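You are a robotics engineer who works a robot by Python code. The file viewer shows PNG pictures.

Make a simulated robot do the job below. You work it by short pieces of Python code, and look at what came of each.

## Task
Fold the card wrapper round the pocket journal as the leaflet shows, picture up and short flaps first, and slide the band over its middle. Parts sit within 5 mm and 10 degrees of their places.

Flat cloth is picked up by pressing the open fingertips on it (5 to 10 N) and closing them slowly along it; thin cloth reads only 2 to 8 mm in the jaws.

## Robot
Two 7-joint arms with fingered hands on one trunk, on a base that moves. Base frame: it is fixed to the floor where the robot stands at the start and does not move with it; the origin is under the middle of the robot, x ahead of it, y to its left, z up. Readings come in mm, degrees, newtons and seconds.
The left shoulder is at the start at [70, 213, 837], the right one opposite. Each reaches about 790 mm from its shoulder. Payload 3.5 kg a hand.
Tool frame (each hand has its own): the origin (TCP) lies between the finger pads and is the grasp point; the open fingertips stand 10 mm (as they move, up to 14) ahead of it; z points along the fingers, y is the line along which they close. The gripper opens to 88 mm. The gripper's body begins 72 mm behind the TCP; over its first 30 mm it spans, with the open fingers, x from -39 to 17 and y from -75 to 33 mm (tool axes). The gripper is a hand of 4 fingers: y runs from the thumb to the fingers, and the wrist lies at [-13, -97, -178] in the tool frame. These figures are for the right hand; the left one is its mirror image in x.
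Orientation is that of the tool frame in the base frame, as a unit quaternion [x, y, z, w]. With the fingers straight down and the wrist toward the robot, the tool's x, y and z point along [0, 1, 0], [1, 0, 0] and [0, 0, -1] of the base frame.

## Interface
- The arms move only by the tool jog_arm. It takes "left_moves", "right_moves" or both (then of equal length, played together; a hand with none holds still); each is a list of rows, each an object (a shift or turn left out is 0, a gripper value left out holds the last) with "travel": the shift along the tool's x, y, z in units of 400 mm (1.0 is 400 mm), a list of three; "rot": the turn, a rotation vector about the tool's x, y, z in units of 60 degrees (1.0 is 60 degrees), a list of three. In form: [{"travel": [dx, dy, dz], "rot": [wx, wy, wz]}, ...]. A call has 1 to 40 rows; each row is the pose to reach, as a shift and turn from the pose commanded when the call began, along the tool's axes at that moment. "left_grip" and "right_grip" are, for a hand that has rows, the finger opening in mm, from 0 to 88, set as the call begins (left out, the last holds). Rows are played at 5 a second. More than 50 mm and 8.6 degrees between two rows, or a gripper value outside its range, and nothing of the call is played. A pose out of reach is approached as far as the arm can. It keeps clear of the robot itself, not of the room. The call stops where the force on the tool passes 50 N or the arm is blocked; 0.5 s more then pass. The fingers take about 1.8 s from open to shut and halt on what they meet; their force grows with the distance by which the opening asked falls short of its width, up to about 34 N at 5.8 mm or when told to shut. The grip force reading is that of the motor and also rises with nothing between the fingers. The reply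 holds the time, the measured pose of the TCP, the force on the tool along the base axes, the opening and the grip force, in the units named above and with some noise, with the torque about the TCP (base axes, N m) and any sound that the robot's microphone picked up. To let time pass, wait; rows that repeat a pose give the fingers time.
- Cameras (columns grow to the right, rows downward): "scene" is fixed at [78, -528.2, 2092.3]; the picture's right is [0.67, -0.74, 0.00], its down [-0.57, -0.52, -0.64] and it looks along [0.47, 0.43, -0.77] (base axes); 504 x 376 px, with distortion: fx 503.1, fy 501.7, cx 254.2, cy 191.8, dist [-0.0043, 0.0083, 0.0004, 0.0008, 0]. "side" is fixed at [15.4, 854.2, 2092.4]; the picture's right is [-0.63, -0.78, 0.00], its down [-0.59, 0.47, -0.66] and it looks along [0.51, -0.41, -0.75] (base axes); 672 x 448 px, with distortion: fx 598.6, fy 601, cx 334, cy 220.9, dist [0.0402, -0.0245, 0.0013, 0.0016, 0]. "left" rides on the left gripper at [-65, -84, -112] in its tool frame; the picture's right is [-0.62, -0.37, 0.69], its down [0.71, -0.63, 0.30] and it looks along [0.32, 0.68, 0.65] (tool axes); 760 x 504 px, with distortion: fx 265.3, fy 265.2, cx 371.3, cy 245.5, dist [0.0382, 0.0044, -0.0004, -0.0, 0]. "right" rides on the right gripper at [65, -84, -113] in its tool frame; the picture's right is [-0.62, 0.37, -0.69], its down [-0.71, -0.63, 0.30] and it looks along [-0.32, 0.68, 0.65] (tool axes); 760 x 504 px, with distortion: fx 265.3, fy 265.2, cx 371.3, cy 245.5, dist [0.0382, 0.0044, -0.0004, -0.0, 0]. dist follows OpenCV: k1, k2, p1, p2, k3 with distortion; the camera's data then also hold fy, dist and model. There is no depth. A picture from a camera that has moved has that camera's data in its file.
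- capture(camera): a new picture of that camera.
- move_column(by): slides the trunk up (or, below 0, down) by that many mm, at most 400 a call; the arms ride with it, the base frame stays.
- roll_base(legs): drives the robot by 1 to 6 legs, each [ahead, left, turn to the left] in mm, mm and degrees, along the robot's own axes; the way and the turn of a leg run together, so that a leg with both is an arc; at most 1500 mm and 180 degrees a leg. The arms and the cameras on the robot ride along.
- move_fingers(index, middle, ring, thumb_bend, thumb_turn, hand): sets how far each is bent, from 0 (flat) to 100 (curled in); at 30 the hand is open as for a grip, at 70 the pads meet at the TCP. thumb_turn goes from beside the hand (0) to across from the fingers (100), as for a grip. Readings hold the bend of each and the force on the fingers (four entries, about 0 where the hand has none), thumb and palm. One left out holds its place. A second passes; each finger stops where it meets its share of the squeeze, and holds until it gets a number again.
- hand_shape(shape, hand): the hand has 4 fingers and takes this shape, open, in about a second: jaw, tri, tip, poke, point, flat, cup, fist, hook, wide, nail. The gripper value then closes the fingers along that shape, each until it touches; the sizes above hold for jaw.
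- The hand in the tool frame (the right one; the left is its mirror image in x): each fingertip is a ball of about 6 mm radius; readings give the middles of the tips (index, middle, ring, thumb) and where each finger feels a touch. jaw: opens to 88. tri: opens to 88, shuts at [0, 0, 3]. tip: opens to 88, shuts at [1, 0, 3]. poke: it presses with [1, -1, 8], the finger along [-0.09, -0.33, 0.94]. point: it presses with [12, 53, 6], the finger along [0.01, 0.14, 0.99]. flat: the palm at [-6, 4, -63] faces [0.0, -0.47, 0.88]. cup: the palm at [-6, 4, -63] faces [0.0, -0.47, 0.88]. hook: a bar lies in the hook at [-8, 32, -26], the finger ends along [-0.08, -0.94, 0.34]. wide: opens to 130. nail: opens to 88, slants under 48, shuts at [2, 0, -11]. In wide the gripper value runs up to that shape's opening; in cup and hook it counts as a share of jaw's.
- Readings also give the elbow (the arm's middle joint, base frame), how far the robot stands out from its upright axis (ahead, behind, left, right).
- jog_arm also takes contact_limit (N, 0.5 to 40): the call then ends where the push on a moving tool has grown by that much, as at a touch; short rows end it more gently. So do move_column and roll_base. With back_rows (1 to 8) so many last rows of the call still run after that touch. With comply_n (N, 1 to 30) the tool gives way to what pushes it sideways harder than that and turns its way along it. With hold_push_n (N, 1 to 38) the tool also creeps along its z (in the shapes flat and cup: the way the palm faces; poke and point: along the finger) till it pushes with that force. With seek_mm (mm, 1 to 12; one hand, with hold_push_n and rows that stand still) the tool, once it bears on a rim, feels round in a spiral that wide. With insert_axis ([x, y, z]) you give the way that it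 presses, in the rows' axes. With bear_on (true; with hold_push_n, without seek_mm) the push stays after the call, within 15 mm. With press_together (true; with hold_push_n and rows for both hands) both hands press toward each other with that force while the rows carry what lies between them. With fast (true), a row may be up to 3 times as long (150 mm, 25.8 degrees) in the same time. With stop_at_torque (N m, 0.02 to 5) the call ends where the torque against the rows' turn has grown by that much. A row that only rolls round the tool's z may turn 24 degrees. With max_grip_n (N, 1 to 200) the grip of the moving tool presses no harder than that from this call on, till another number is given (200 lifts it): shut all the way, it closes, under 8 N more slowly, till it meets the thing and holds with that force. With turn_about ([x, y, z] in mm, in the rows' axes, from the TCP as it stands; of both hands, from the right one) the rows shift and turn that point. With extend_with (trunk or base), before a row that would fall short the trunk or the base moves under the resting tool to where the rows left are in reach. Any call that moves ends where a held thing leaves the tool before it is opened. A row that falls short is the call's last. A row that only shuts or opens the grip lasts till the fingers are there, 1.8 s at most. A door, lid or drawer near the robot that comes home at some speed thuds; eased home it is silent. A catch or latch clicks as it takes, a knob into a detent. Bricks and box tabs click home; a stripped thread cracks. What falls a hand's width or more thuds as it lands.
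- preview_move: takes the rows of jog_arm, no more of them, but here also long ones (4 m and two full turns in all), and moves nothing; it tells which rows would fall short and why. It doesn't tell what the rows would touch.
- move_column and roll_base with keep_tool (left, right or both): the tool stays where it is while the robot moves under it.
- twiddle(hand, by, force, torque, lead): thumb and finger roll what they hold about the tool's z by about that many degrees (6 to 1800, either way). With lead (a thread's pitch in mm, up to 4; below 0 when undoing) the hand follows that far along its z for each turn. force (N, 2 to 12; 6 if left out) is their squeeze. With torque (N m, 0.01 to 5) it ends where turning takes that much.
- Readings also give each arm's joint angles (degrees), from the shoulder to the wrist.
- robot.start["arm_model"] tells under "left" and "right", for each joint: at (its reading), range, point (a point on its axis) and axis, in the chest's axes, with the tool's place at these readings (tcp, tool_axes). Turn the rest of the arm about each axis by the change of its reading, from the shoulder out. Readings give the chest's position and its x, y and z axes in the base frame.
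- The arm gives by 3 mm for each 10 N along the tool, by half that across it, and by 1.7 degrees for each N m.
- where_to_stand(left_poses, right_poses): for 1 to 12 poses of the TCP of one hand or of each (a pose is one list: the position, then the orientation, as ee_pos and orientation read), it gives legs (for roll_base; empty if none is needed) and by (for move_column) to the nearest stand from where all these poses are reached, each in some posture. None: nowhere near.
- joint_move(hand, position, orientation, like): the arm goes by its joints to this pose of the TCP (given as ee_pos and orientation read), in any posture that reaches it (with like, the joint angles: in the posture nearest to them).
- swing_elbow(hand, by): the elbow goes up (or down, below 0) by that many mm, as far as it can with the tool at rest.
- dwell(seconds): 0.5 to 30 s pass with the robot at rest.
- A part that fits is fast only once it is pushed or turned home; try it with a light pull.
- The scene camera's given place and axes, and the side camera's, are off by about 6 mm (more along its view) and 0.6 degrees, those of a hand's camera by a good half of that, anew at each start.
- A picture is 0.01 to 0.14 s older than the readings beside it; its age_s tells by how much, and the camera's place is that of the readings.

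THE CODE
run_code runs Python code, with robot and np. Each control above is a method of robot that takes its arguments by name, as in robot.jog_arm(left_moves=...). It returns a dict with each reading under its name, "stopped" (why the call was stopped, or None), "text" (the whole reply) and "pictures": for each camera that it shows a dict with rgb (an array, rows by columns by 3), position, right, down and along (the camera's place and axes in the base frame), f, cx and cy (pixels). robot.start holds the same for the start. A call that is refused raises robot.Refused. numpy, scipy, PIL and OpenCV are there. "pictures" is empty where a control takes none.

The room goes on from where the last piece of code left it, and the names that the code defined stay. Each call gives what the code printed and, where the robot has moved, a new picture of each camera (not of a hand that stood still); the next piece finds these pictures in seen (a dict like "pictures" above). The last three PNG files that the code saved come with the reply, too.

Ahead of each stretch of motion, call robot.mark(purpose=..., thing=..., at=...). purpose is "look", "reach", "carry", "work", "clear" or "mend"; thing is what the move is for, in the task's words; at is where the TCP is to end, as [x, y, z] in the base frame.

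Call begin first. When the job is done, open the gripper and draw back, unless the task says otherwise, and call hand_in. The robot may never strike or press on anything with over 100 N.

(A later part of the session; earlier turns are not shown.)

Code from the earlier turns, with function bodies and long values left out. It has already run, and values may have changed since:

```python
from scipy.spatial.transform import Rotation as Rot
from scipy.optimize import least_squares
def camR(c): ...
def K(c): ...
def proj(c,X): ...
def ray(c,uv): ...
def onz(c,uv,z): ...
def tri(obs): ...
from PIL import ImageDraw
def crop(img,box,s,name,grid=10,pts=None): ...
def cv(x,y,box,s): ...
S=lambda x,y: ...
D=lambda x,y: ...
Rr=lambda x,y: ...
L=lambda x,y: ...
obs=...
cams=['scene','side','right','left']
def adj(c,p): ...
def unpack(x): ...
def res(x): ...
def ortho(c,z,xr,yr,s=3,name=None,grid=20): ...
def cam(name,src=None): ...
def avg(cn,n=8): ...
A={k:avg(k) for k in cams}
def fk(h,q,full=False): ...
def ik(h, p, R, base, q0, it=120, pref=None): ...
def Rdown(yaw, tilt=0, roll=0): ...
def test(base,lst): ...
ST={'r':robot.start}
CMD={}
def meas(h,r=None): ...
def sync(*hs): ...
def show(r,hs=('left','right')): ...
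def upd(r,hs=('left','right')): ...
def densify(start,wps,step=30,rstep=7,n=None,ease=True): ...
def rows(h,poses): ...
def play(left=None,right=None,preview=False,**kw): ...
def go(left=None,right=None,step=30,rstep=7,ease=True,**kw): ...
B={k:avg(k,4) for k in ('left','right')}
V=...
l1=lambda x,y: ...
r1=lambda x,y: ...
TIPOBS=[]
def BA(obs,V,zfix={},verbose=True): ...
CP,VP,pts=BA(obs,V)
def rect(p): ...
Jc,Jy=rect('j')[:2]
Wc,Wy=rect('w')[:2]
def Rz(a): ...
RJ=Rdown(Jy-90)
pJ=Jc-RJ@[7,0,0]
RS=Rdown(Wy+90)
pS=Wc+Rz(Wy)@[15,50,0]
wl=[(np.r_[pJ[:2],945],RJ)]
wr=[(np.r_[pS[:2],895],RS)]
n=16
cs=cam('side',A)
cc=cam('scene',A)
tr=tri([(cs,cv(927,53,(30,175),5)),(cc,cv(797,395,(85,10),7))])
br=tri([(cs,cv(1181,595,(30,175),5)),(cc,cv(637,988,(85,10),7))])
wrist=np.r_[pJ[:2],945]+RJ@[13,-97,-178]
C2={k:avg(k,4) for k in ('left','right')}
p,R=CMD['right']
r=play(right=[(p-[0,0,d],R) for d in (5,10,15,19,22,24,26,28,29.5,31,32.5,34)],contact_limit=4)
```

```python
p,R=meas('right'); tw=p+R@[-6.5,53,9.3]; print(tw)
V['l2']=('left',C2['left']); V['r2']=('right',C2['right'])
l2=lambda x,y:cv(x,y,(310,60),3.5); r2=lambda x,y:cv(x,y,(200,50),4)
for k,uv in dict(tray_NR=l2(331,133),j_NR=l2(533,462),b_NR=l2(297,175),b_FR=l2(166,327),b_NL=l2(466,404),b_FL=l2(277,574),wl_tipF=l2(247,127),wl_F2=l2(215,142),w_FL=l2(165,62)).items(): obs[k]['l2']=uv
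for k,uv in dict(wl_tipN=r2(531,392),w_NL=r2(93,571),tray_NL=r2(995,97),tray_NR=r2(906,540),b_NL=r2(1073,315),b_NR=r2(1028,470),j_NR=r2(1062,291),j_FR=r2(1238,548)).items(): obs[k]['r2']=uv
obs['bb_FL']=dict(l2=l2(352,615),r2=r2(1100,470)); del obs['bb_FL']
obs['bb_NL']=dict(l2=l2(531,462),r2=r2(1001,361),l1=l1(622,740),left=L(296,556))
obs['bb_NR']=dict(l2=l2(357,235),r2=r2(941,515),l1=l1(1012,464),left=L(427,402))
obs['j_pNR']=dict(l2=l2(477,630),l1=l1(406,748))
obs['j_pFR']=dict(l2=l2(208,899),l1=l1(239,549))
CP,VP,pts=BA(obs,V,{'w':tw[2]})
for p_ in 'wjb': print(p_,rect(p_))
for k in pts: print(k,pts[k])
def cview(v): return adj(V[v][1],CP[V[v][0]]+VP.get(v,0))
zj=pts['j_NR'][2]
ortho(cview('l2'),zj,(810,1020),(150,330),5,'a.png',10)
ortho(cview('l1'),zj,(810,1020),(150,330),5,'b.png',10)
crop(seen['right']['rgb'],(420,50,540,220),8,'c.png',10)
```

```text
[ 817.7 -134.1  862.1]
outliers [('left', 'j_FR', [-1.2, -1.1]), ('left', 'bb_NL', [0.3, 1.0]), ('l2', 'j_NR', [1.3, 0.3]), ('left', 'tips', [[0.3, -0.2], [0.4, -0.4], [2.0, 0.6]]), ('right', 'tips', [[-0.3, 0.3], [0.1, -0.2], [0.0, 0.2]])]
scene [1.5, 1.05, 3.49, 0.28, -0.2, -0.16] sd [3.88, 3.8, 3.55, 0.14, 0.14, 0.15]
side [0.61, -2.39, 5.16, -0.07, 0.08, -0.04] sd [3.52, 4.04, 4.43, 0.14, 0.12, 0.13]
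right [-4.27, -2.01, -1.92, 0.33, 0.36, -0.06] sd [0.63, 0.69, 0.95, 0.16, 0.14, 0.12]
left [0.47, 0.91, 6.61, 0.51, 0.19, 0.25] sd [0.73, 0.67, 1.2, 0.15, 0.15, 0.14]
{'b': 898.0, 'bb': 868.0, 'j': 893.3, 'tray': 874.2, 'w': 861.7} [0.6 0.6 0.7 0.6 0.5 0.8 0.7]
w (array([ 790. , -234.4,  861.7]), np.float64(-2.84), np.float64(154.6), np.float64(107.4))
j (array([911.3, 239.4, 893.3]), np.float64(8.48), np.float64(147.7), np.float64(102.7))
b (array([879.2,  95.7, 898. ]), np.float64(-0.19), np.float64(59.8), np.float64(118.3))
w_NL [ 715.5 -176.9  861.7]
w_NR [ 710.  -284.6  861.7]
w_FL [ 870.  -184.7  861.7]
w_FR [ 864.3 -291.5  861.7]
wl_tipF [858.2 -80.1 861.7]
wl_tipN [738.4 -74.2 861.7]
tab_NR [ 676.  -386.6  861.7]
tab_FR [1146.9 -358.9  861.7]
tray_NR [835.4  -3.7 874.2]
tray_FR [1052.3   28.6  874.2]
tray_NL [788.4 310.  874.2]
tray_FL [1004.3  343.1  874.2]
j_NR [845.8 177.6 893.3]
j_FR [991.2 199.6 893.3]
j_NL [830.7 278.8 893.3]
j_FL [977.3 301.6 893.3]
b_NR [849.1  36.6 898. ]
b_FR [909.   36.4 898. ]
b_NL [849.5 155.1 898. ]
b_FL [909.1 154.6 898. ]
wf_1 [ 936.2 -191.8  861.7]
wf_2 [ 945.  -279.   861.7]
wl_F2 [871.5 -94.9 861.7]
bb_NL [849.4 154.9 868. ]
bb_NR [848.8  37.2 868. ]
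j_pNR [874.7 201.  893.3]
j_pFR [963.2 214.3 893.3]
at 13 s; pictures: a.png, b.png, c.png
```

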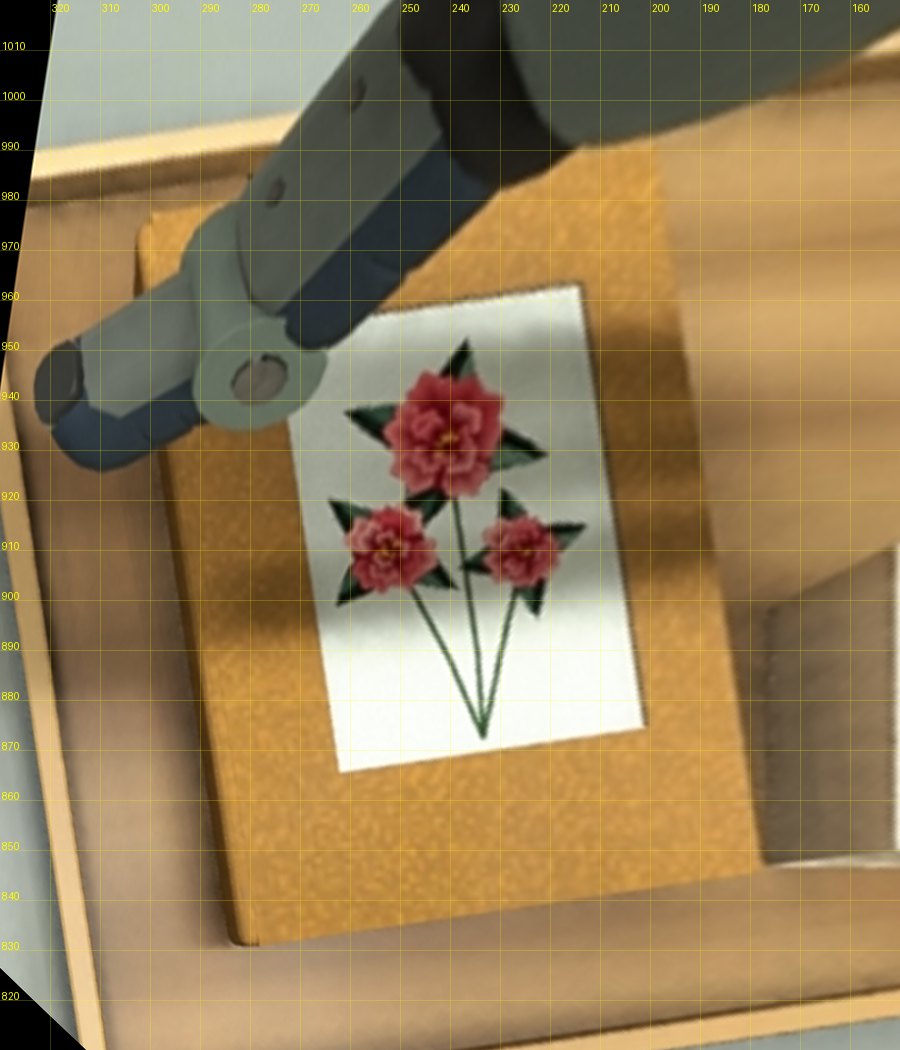

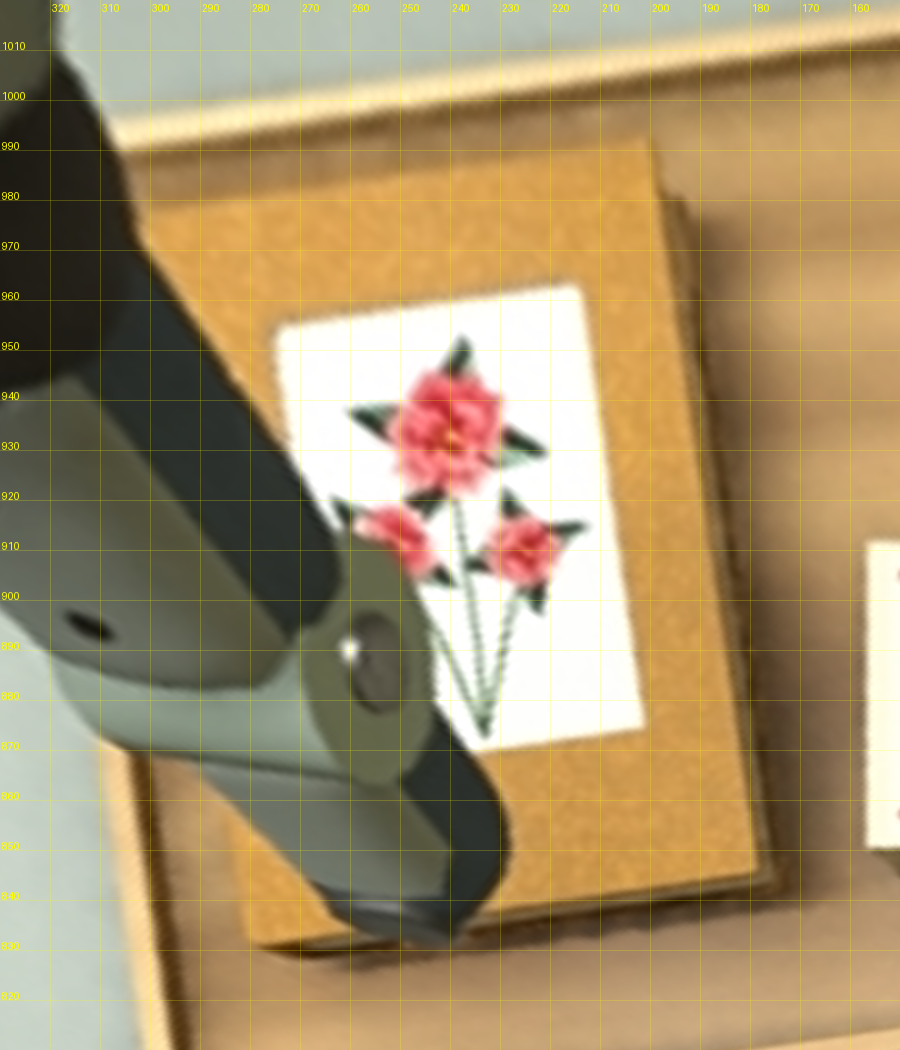

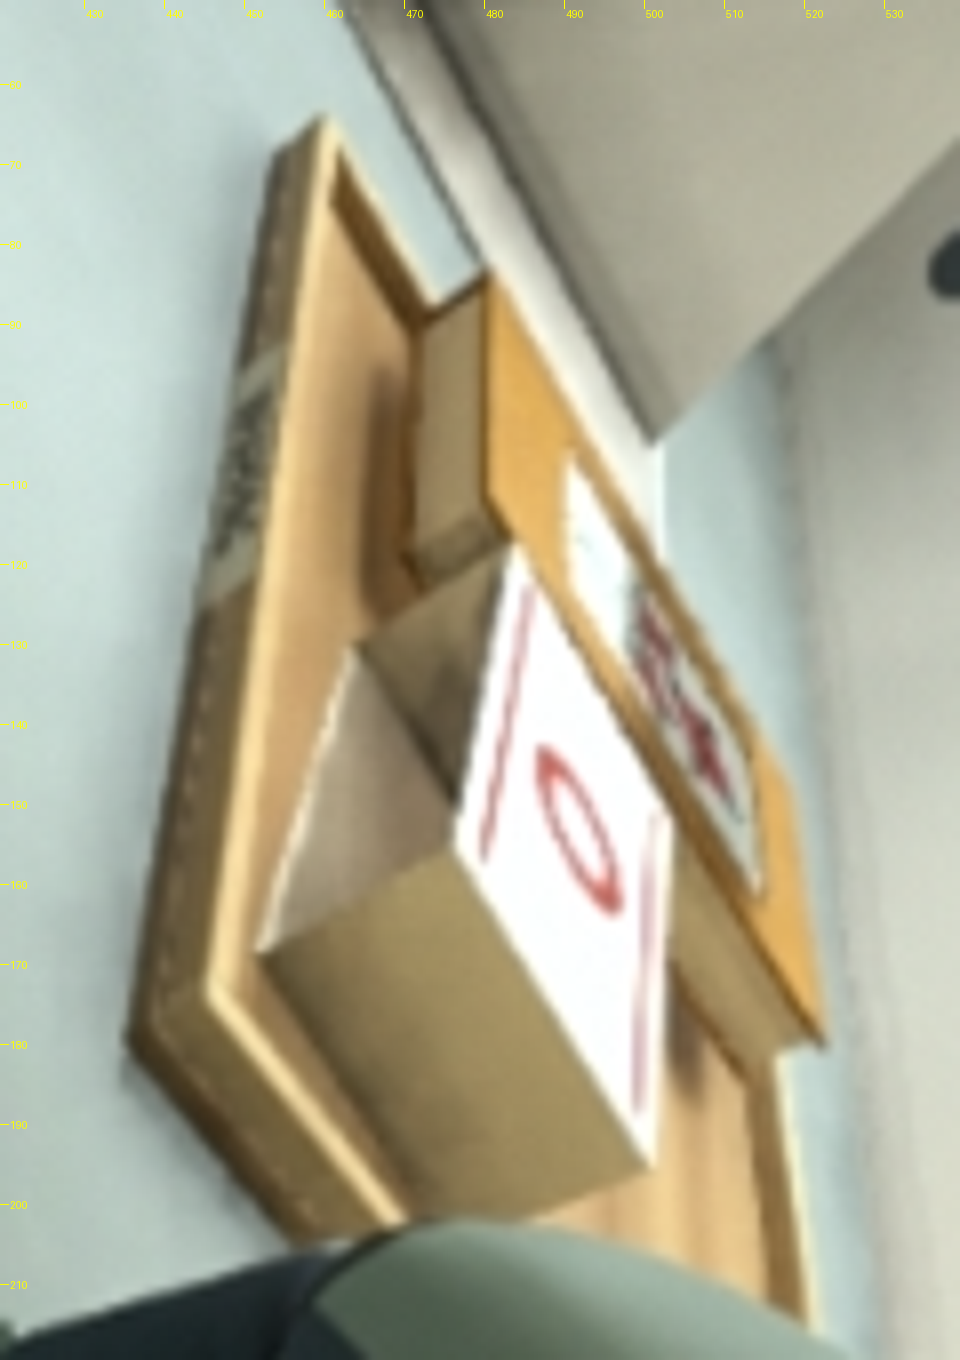

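```python
TC=pts['tab_NR'].copy(); TY=3.37; ZW=861.8
Wc,Wy=rect('w')[:2]
Cf=TC+Rz(TY)@[39,44,0]; d=Cf-Wc; print(Cf,d)
p,R=CMD['right']
R1=Rdown(Wy+90,-0.6)
robot.mark(purpose='work',thing='card wrapper',at=(p+d).round().tolist())
poses=[(p,R1)]*3+densify((p,R1),[(p+d,R1)],step=13)
r=play(right=poses,hold_push_n=6); print(r['right_touch'] if 'right_touch' in r else None)
ortho(cam('side',{'side':robot.capture(camera='side')['pictures']['side']}),ZW,(520,900),(-540,-140),3,'a.png')
ortho(cam('scene',r['pictures']),ZW,(520,900),(-540,-140),3,'b.png')
ortho(cam('right',r['pictures']),ZW,(520,900),(-540,-140),3,'c.png')
```

```text
[ 712.4 -340.4  861.7] [ -77.6 -106.     0. ]
t 16.7 stopped None base [325.9, -29.7, -0.3] chest [327.9, -28.8, 950.5]
  right [730.8, -290.6, 870.4] F [1.0, 1.7, 5.9] M [0.31, -0.05, 0.01] w 87.6 g 0.2 ff [0.0, 5.7, 0.0, 0.0, 0.0, 0.1] q [153.   8. -38. 104. -72. -48. -69.]
  > right_touch: [-, [-7.7, 52.0, 9.3], -, -]
[None, [-7.7, 52.0, 9.3], None, None]
at 17 s; pictures: scene, right, side, a.png, b.png, c.png
```

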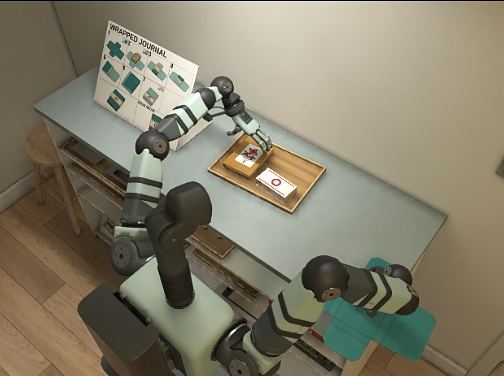

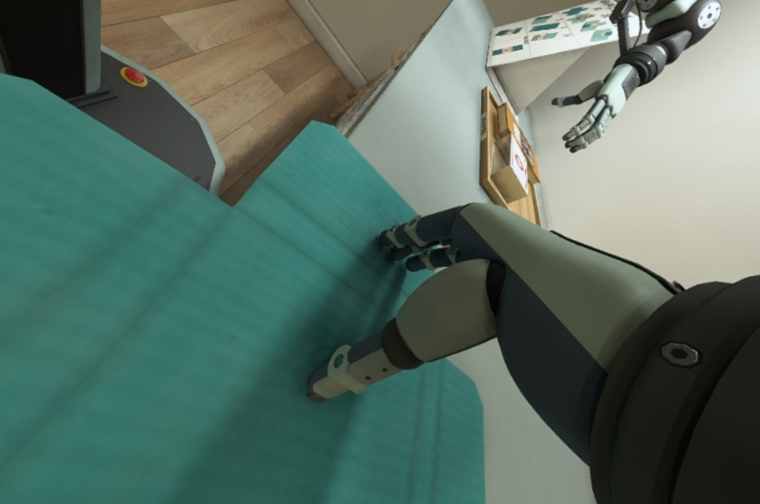

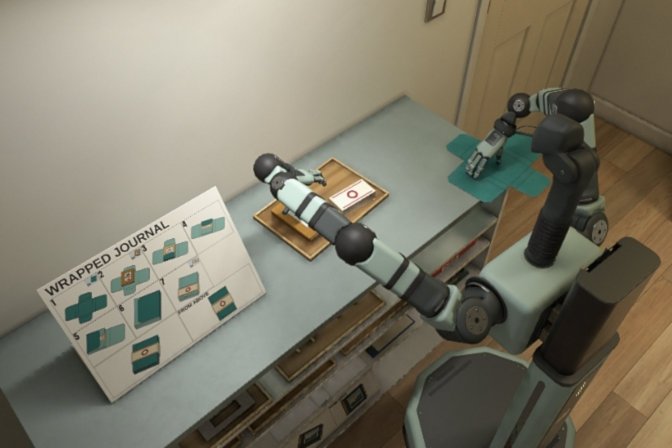

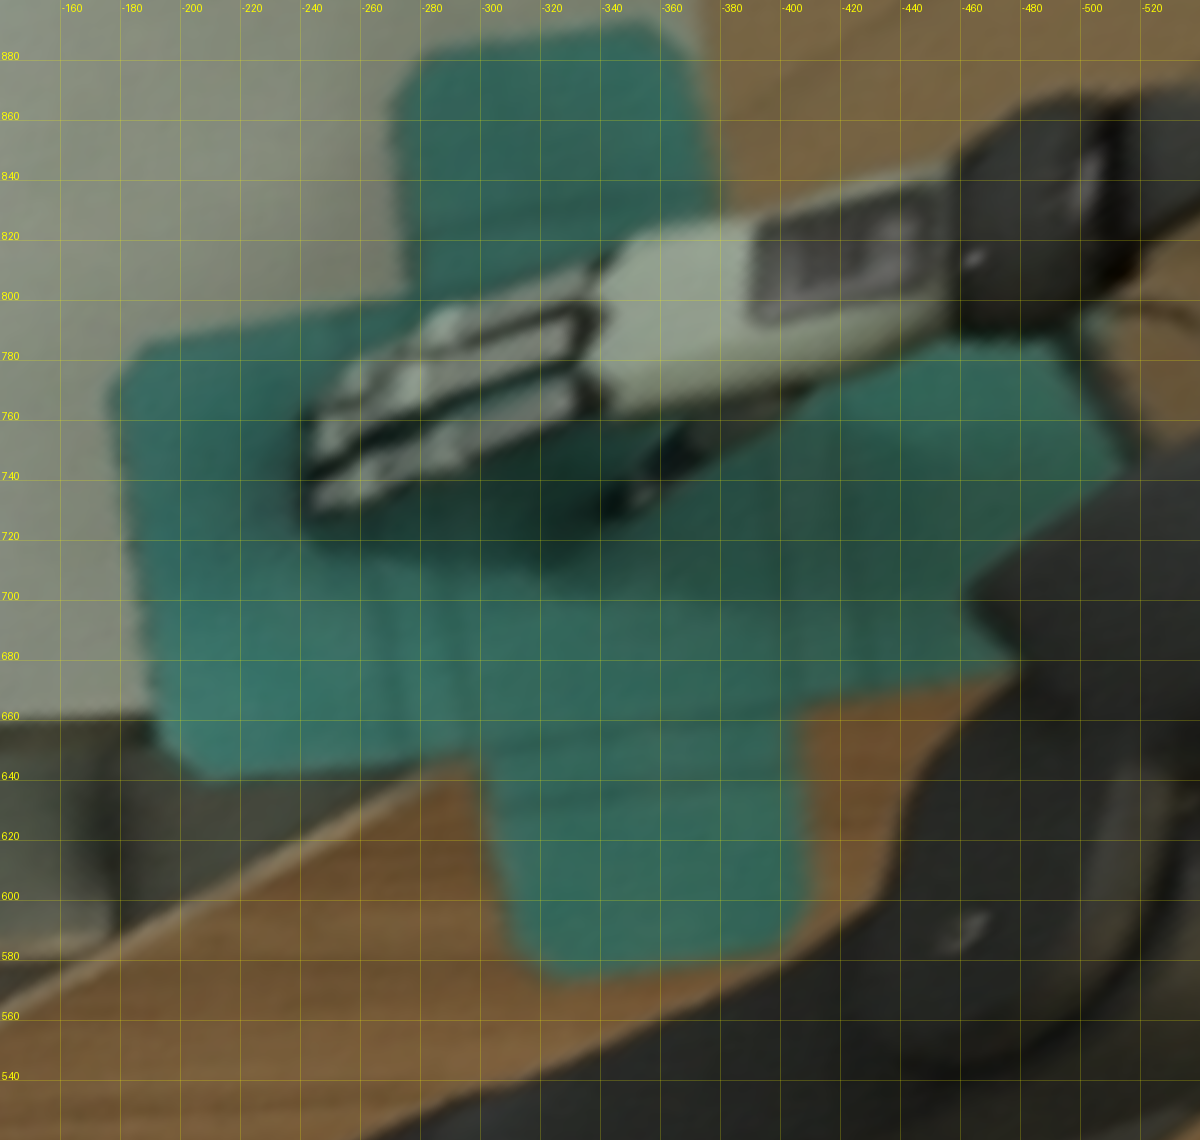

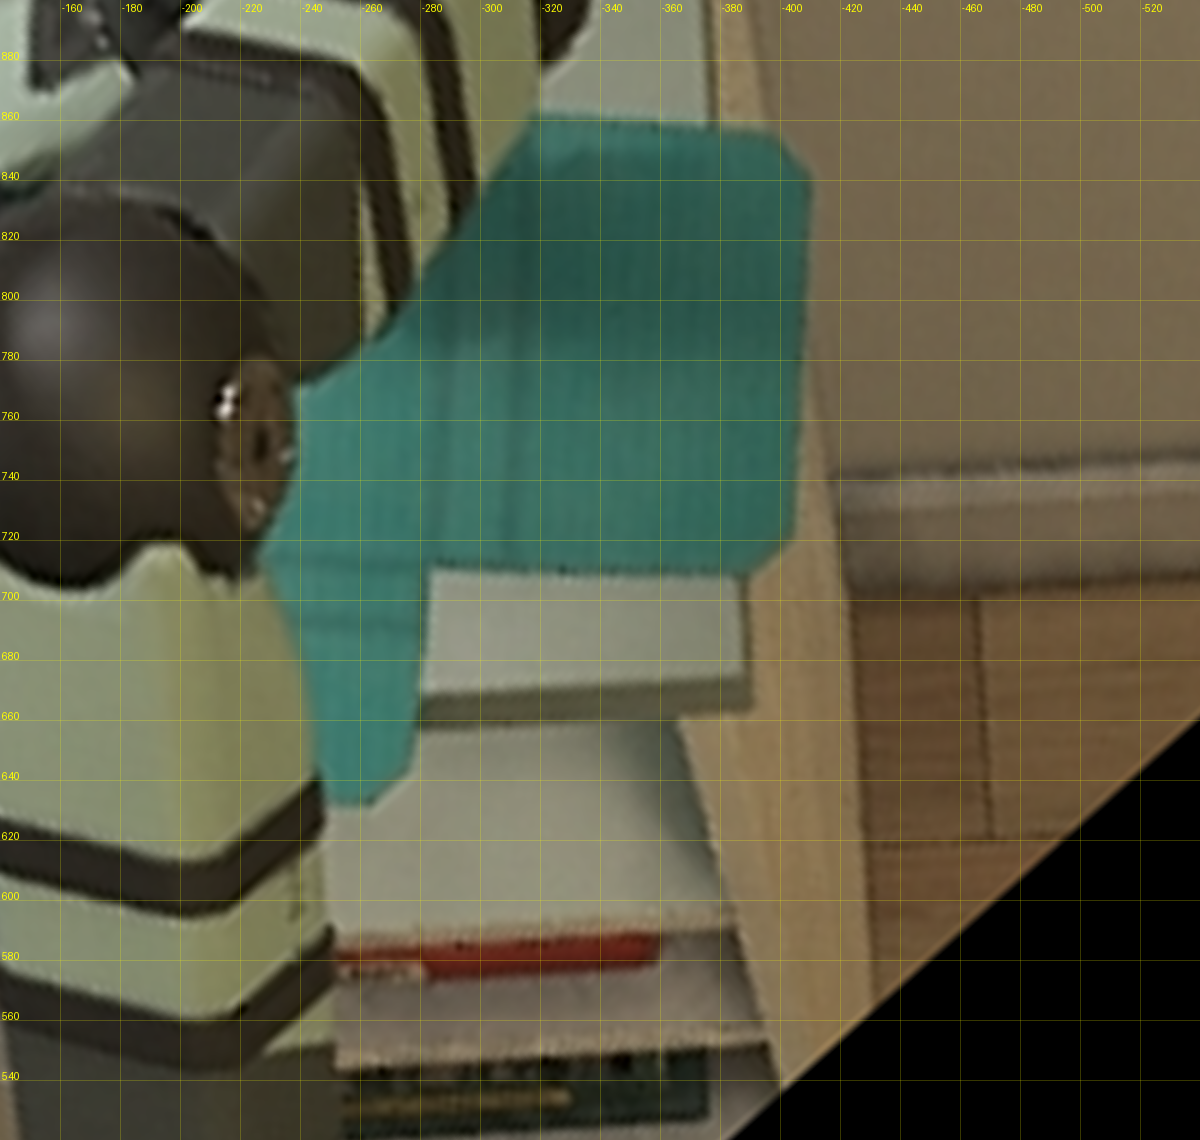

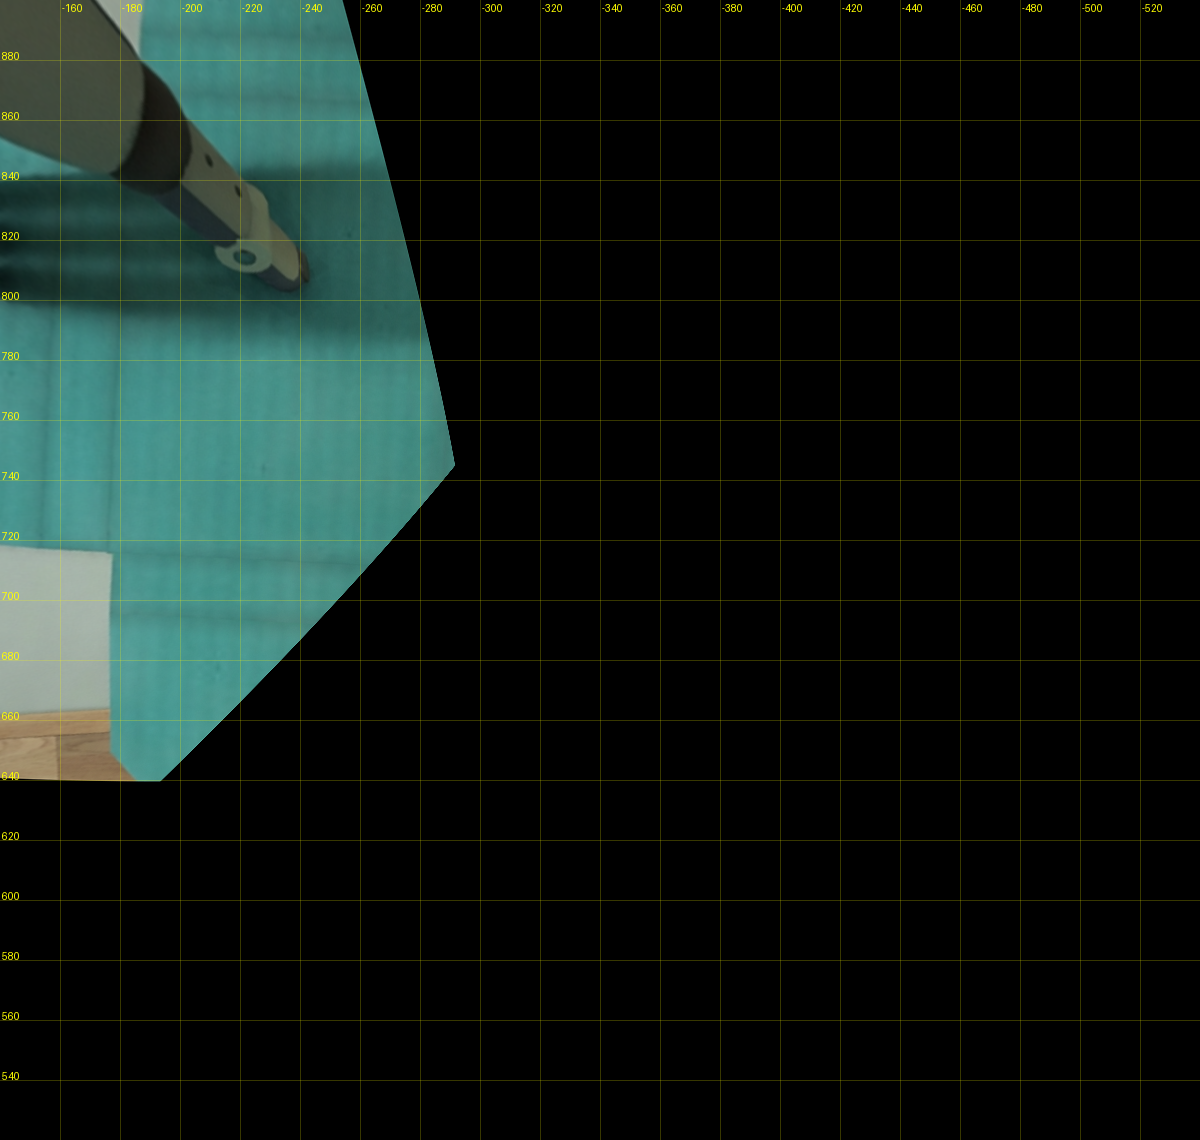

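```python
def snap(n,k=3): 
    c=avg(n,k); return adj(c,CP[n])
Wc0,Wy0=Wc.copy(),Wy
for k in pts:
    if k[0]=='w': print(k,(Rz(-Wy0)@(pts[k]-Wc0))[:2])
def orthoF(c,z,C,yaw,ur,vr,s=3,name=None,grid=20,lines=None):
    c2=dict(c); Rm=Rz(-yaw); c2['position']=Rm@(np.array(c['position'])-[C[0],C[1],0])
    for k in('right','down','along'): c2[k]=Rm@np.array(c[k])
    im=ortho(c2,z,ur,vr,s,None,grid)
    if lines:
        d=ImageDraw.Draw(im,'RGBA')
        for ln in lines: d.line([((vr[1]-v)*s,(ur[1]-u)*s) for u,v in ln],fill=(255,0,0,200))
    if name: im.save(name)
    return im
orthoF(cview('r1'),ZW,Wc0,Wy0,(-110,170),(-190,170),4,'a.png',10)
cR=snap('right'); cS=snap('scene')
ortho(cR,ZW,(560,900),(-420,-160),4,'b.png'); ortho(cS,ZW,(520,900),(-540,-140),3,'c.png')
```

```text
w_NL [-77.2  53.8]
w_NR [-77.3 -54.1]
w_FL [77.5 53.6]
w_FR [ 77.1 -53.3]
wl_tipF [ 60.5 157.5]
wl_tipN [-59.4 157.5]
wf_1 [144.   49.8]
wf_2 [157.  -36.8]
wl_F2 [ 74.5 143.4]
at 17 s; pictures: a.png, b.png, c.png
```

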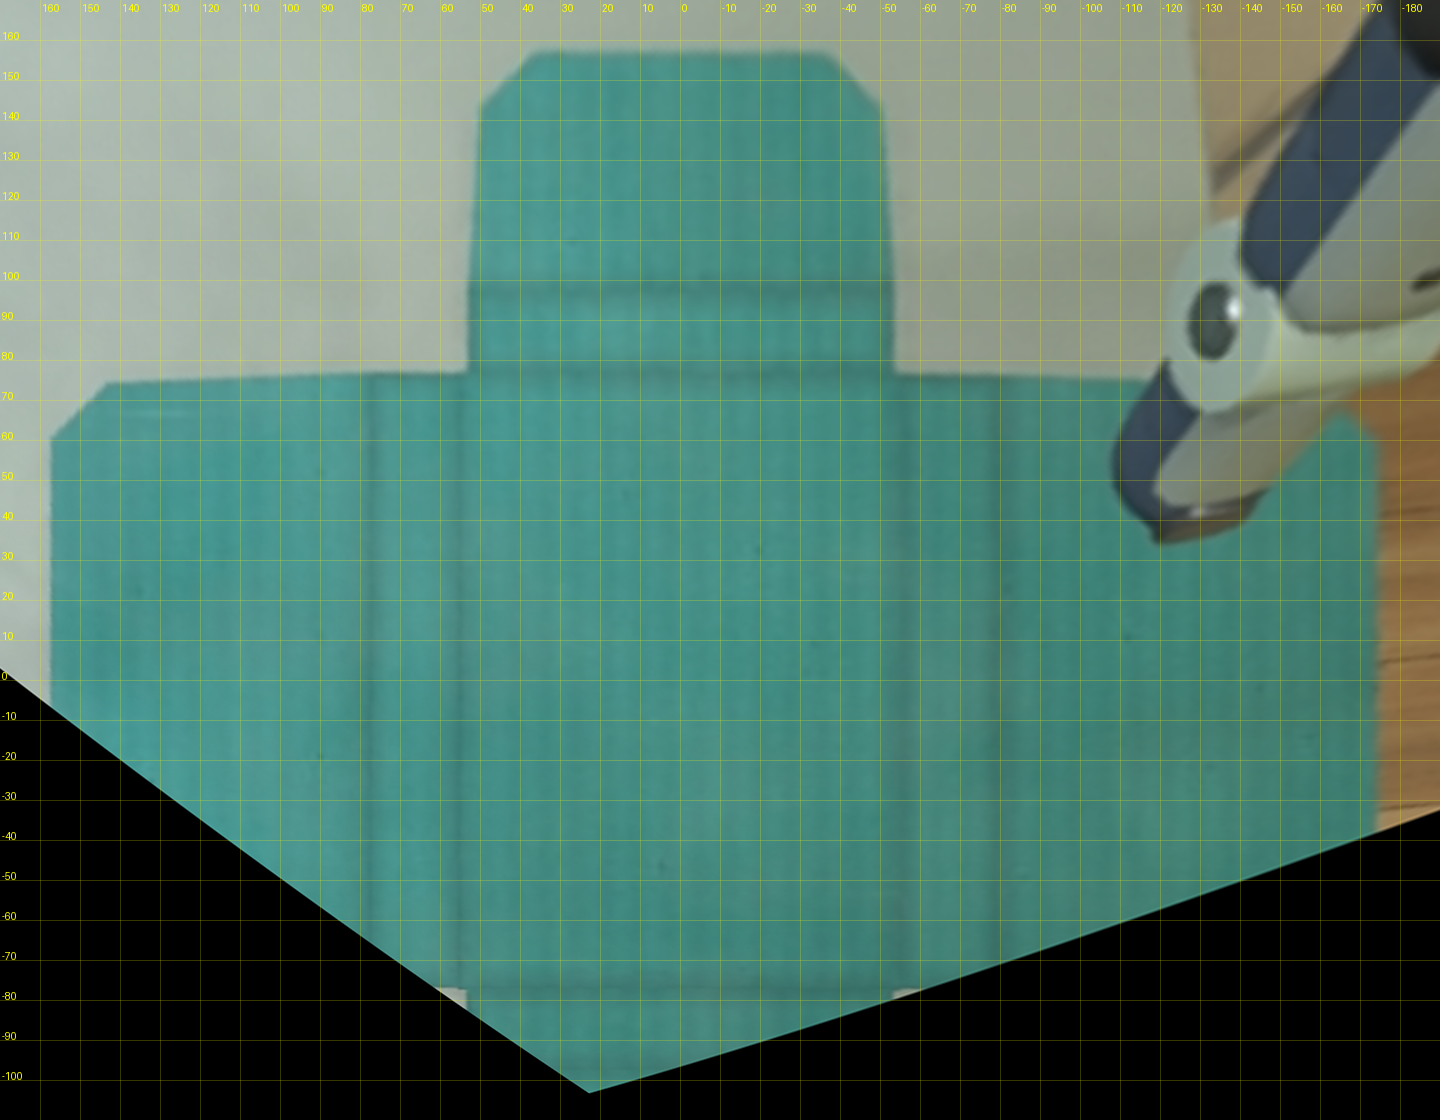

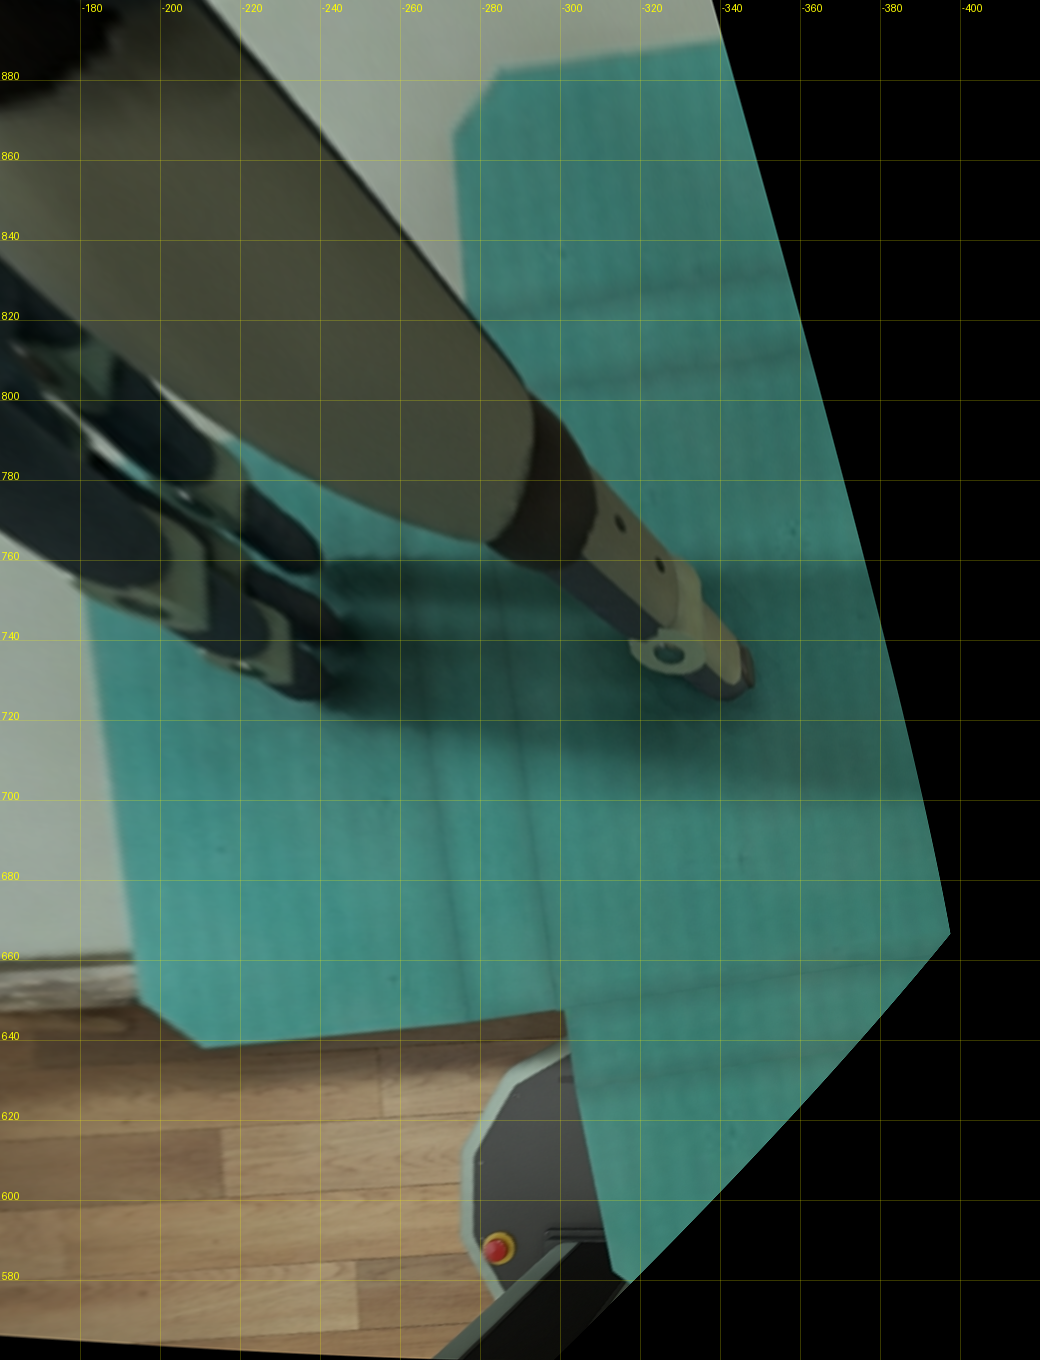

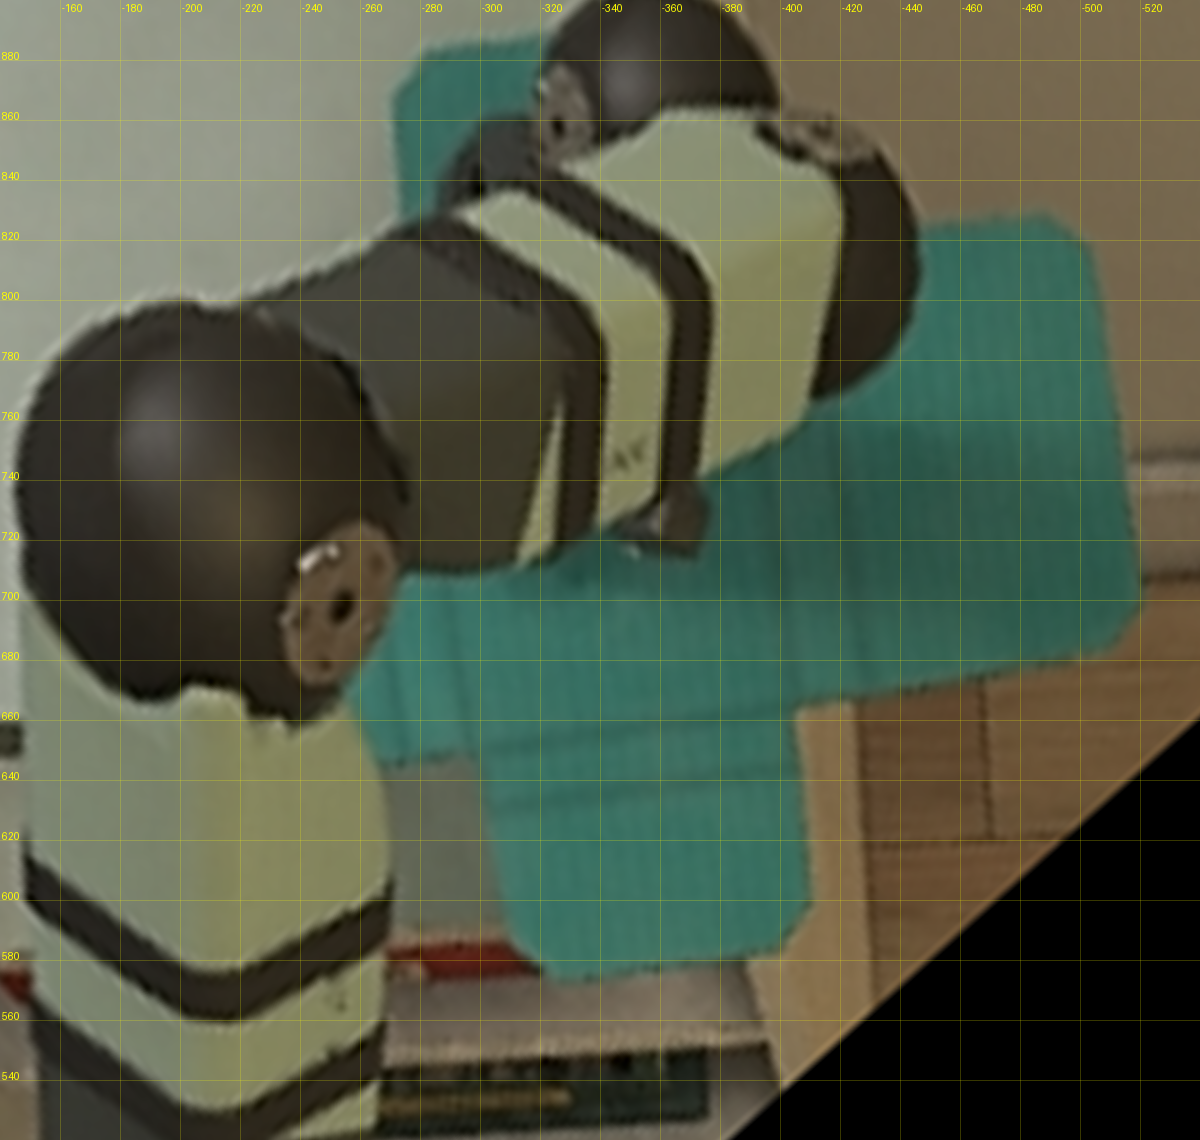

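```python
p,R=CMD['right']; tipm=np.array([-9,50.1,2.7]); piv=p+R@tipm
def about(piv,R,tip): return (piv-R@tip,R)
yaw0=np.degrees(np.arctan2(R[1,1],R[0,1])); print(yaw0,piv,np.degrees(np.arcsin(R[2,1])))
poses=[about(piv,Rdown(yaw0,t),tipm) for t in (0.3,1.0,1.5,1.5,1.5)]+[about(piv,Rdown(yaw0-a,1.5),tipm) for a in (1,2.5,4.5,6.5,8.3,9.7,10.6,10.6)]
robot.mark(purpose='mend',thing='card wrapper',at=poses[-1][0].round().tolist())
r=play(right=poses,hold_push_n=7)
cR=snap('right'); cS=snap('scene')
WL=[[(77.3,53.7),(77.3,-53.7),(-77.3,-53.7),(-77.3,53.7),(77.3,53.7)]]
out=[(77.3,53.7),(97.3,53.7),(143.5,50),(157.3,36.5),(157.3,-36.5),(143.5,-50),(97.3,-53.7),(77.3,-53.7),(77,-79.5),(74,-160.5),(60,-174.5)]
out=out+[(-u,v) for u,v in out[::-1]]+[(-77,77.3),(-74.2,143.5),(-60,157.5),(60,157.5),(74.2,143.5),(77,77.3),(77.3,53.7)]
WL=[out]
orthoF(cR,ZW,Cf,-2.9,(-170,170),(-190,170),3.5,'a.png',20,WL);orthoF(cS,ZW,Cf,-2.9,(-170,170),(-190,170),3.5,'b.png',20,WL)
orthoF(snap('side'),ZW,Cf,-2.9,(-170,170),(-190,170),3.5,'c.png',20,WL)
```

```text
87.02127864542372 [ 742.4 -241.   867.5] -0.22902798934861843
t 19.8 stopped None base [325.9, -29.7, -0.3] chest [327.4, -29.2, 950.6]
  right [720.3, -290.6, 868.7] F [0.1, -0.7, 6.4] M [0.26, -0.11, 0.03] w 80.5 g 0.0 ff [0.0, 6.2, 0.0, 0.0, 0.5, 0.0] q [156.   6. -41. 112. -69. -42. -68.]
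  > right_touch: [-, [-8.0, 52.0, 9.2], -, [1.0, -49.1, 7.3]]
at 24 s; pictures: scene, right, side, a.png, b.png, c.png
```

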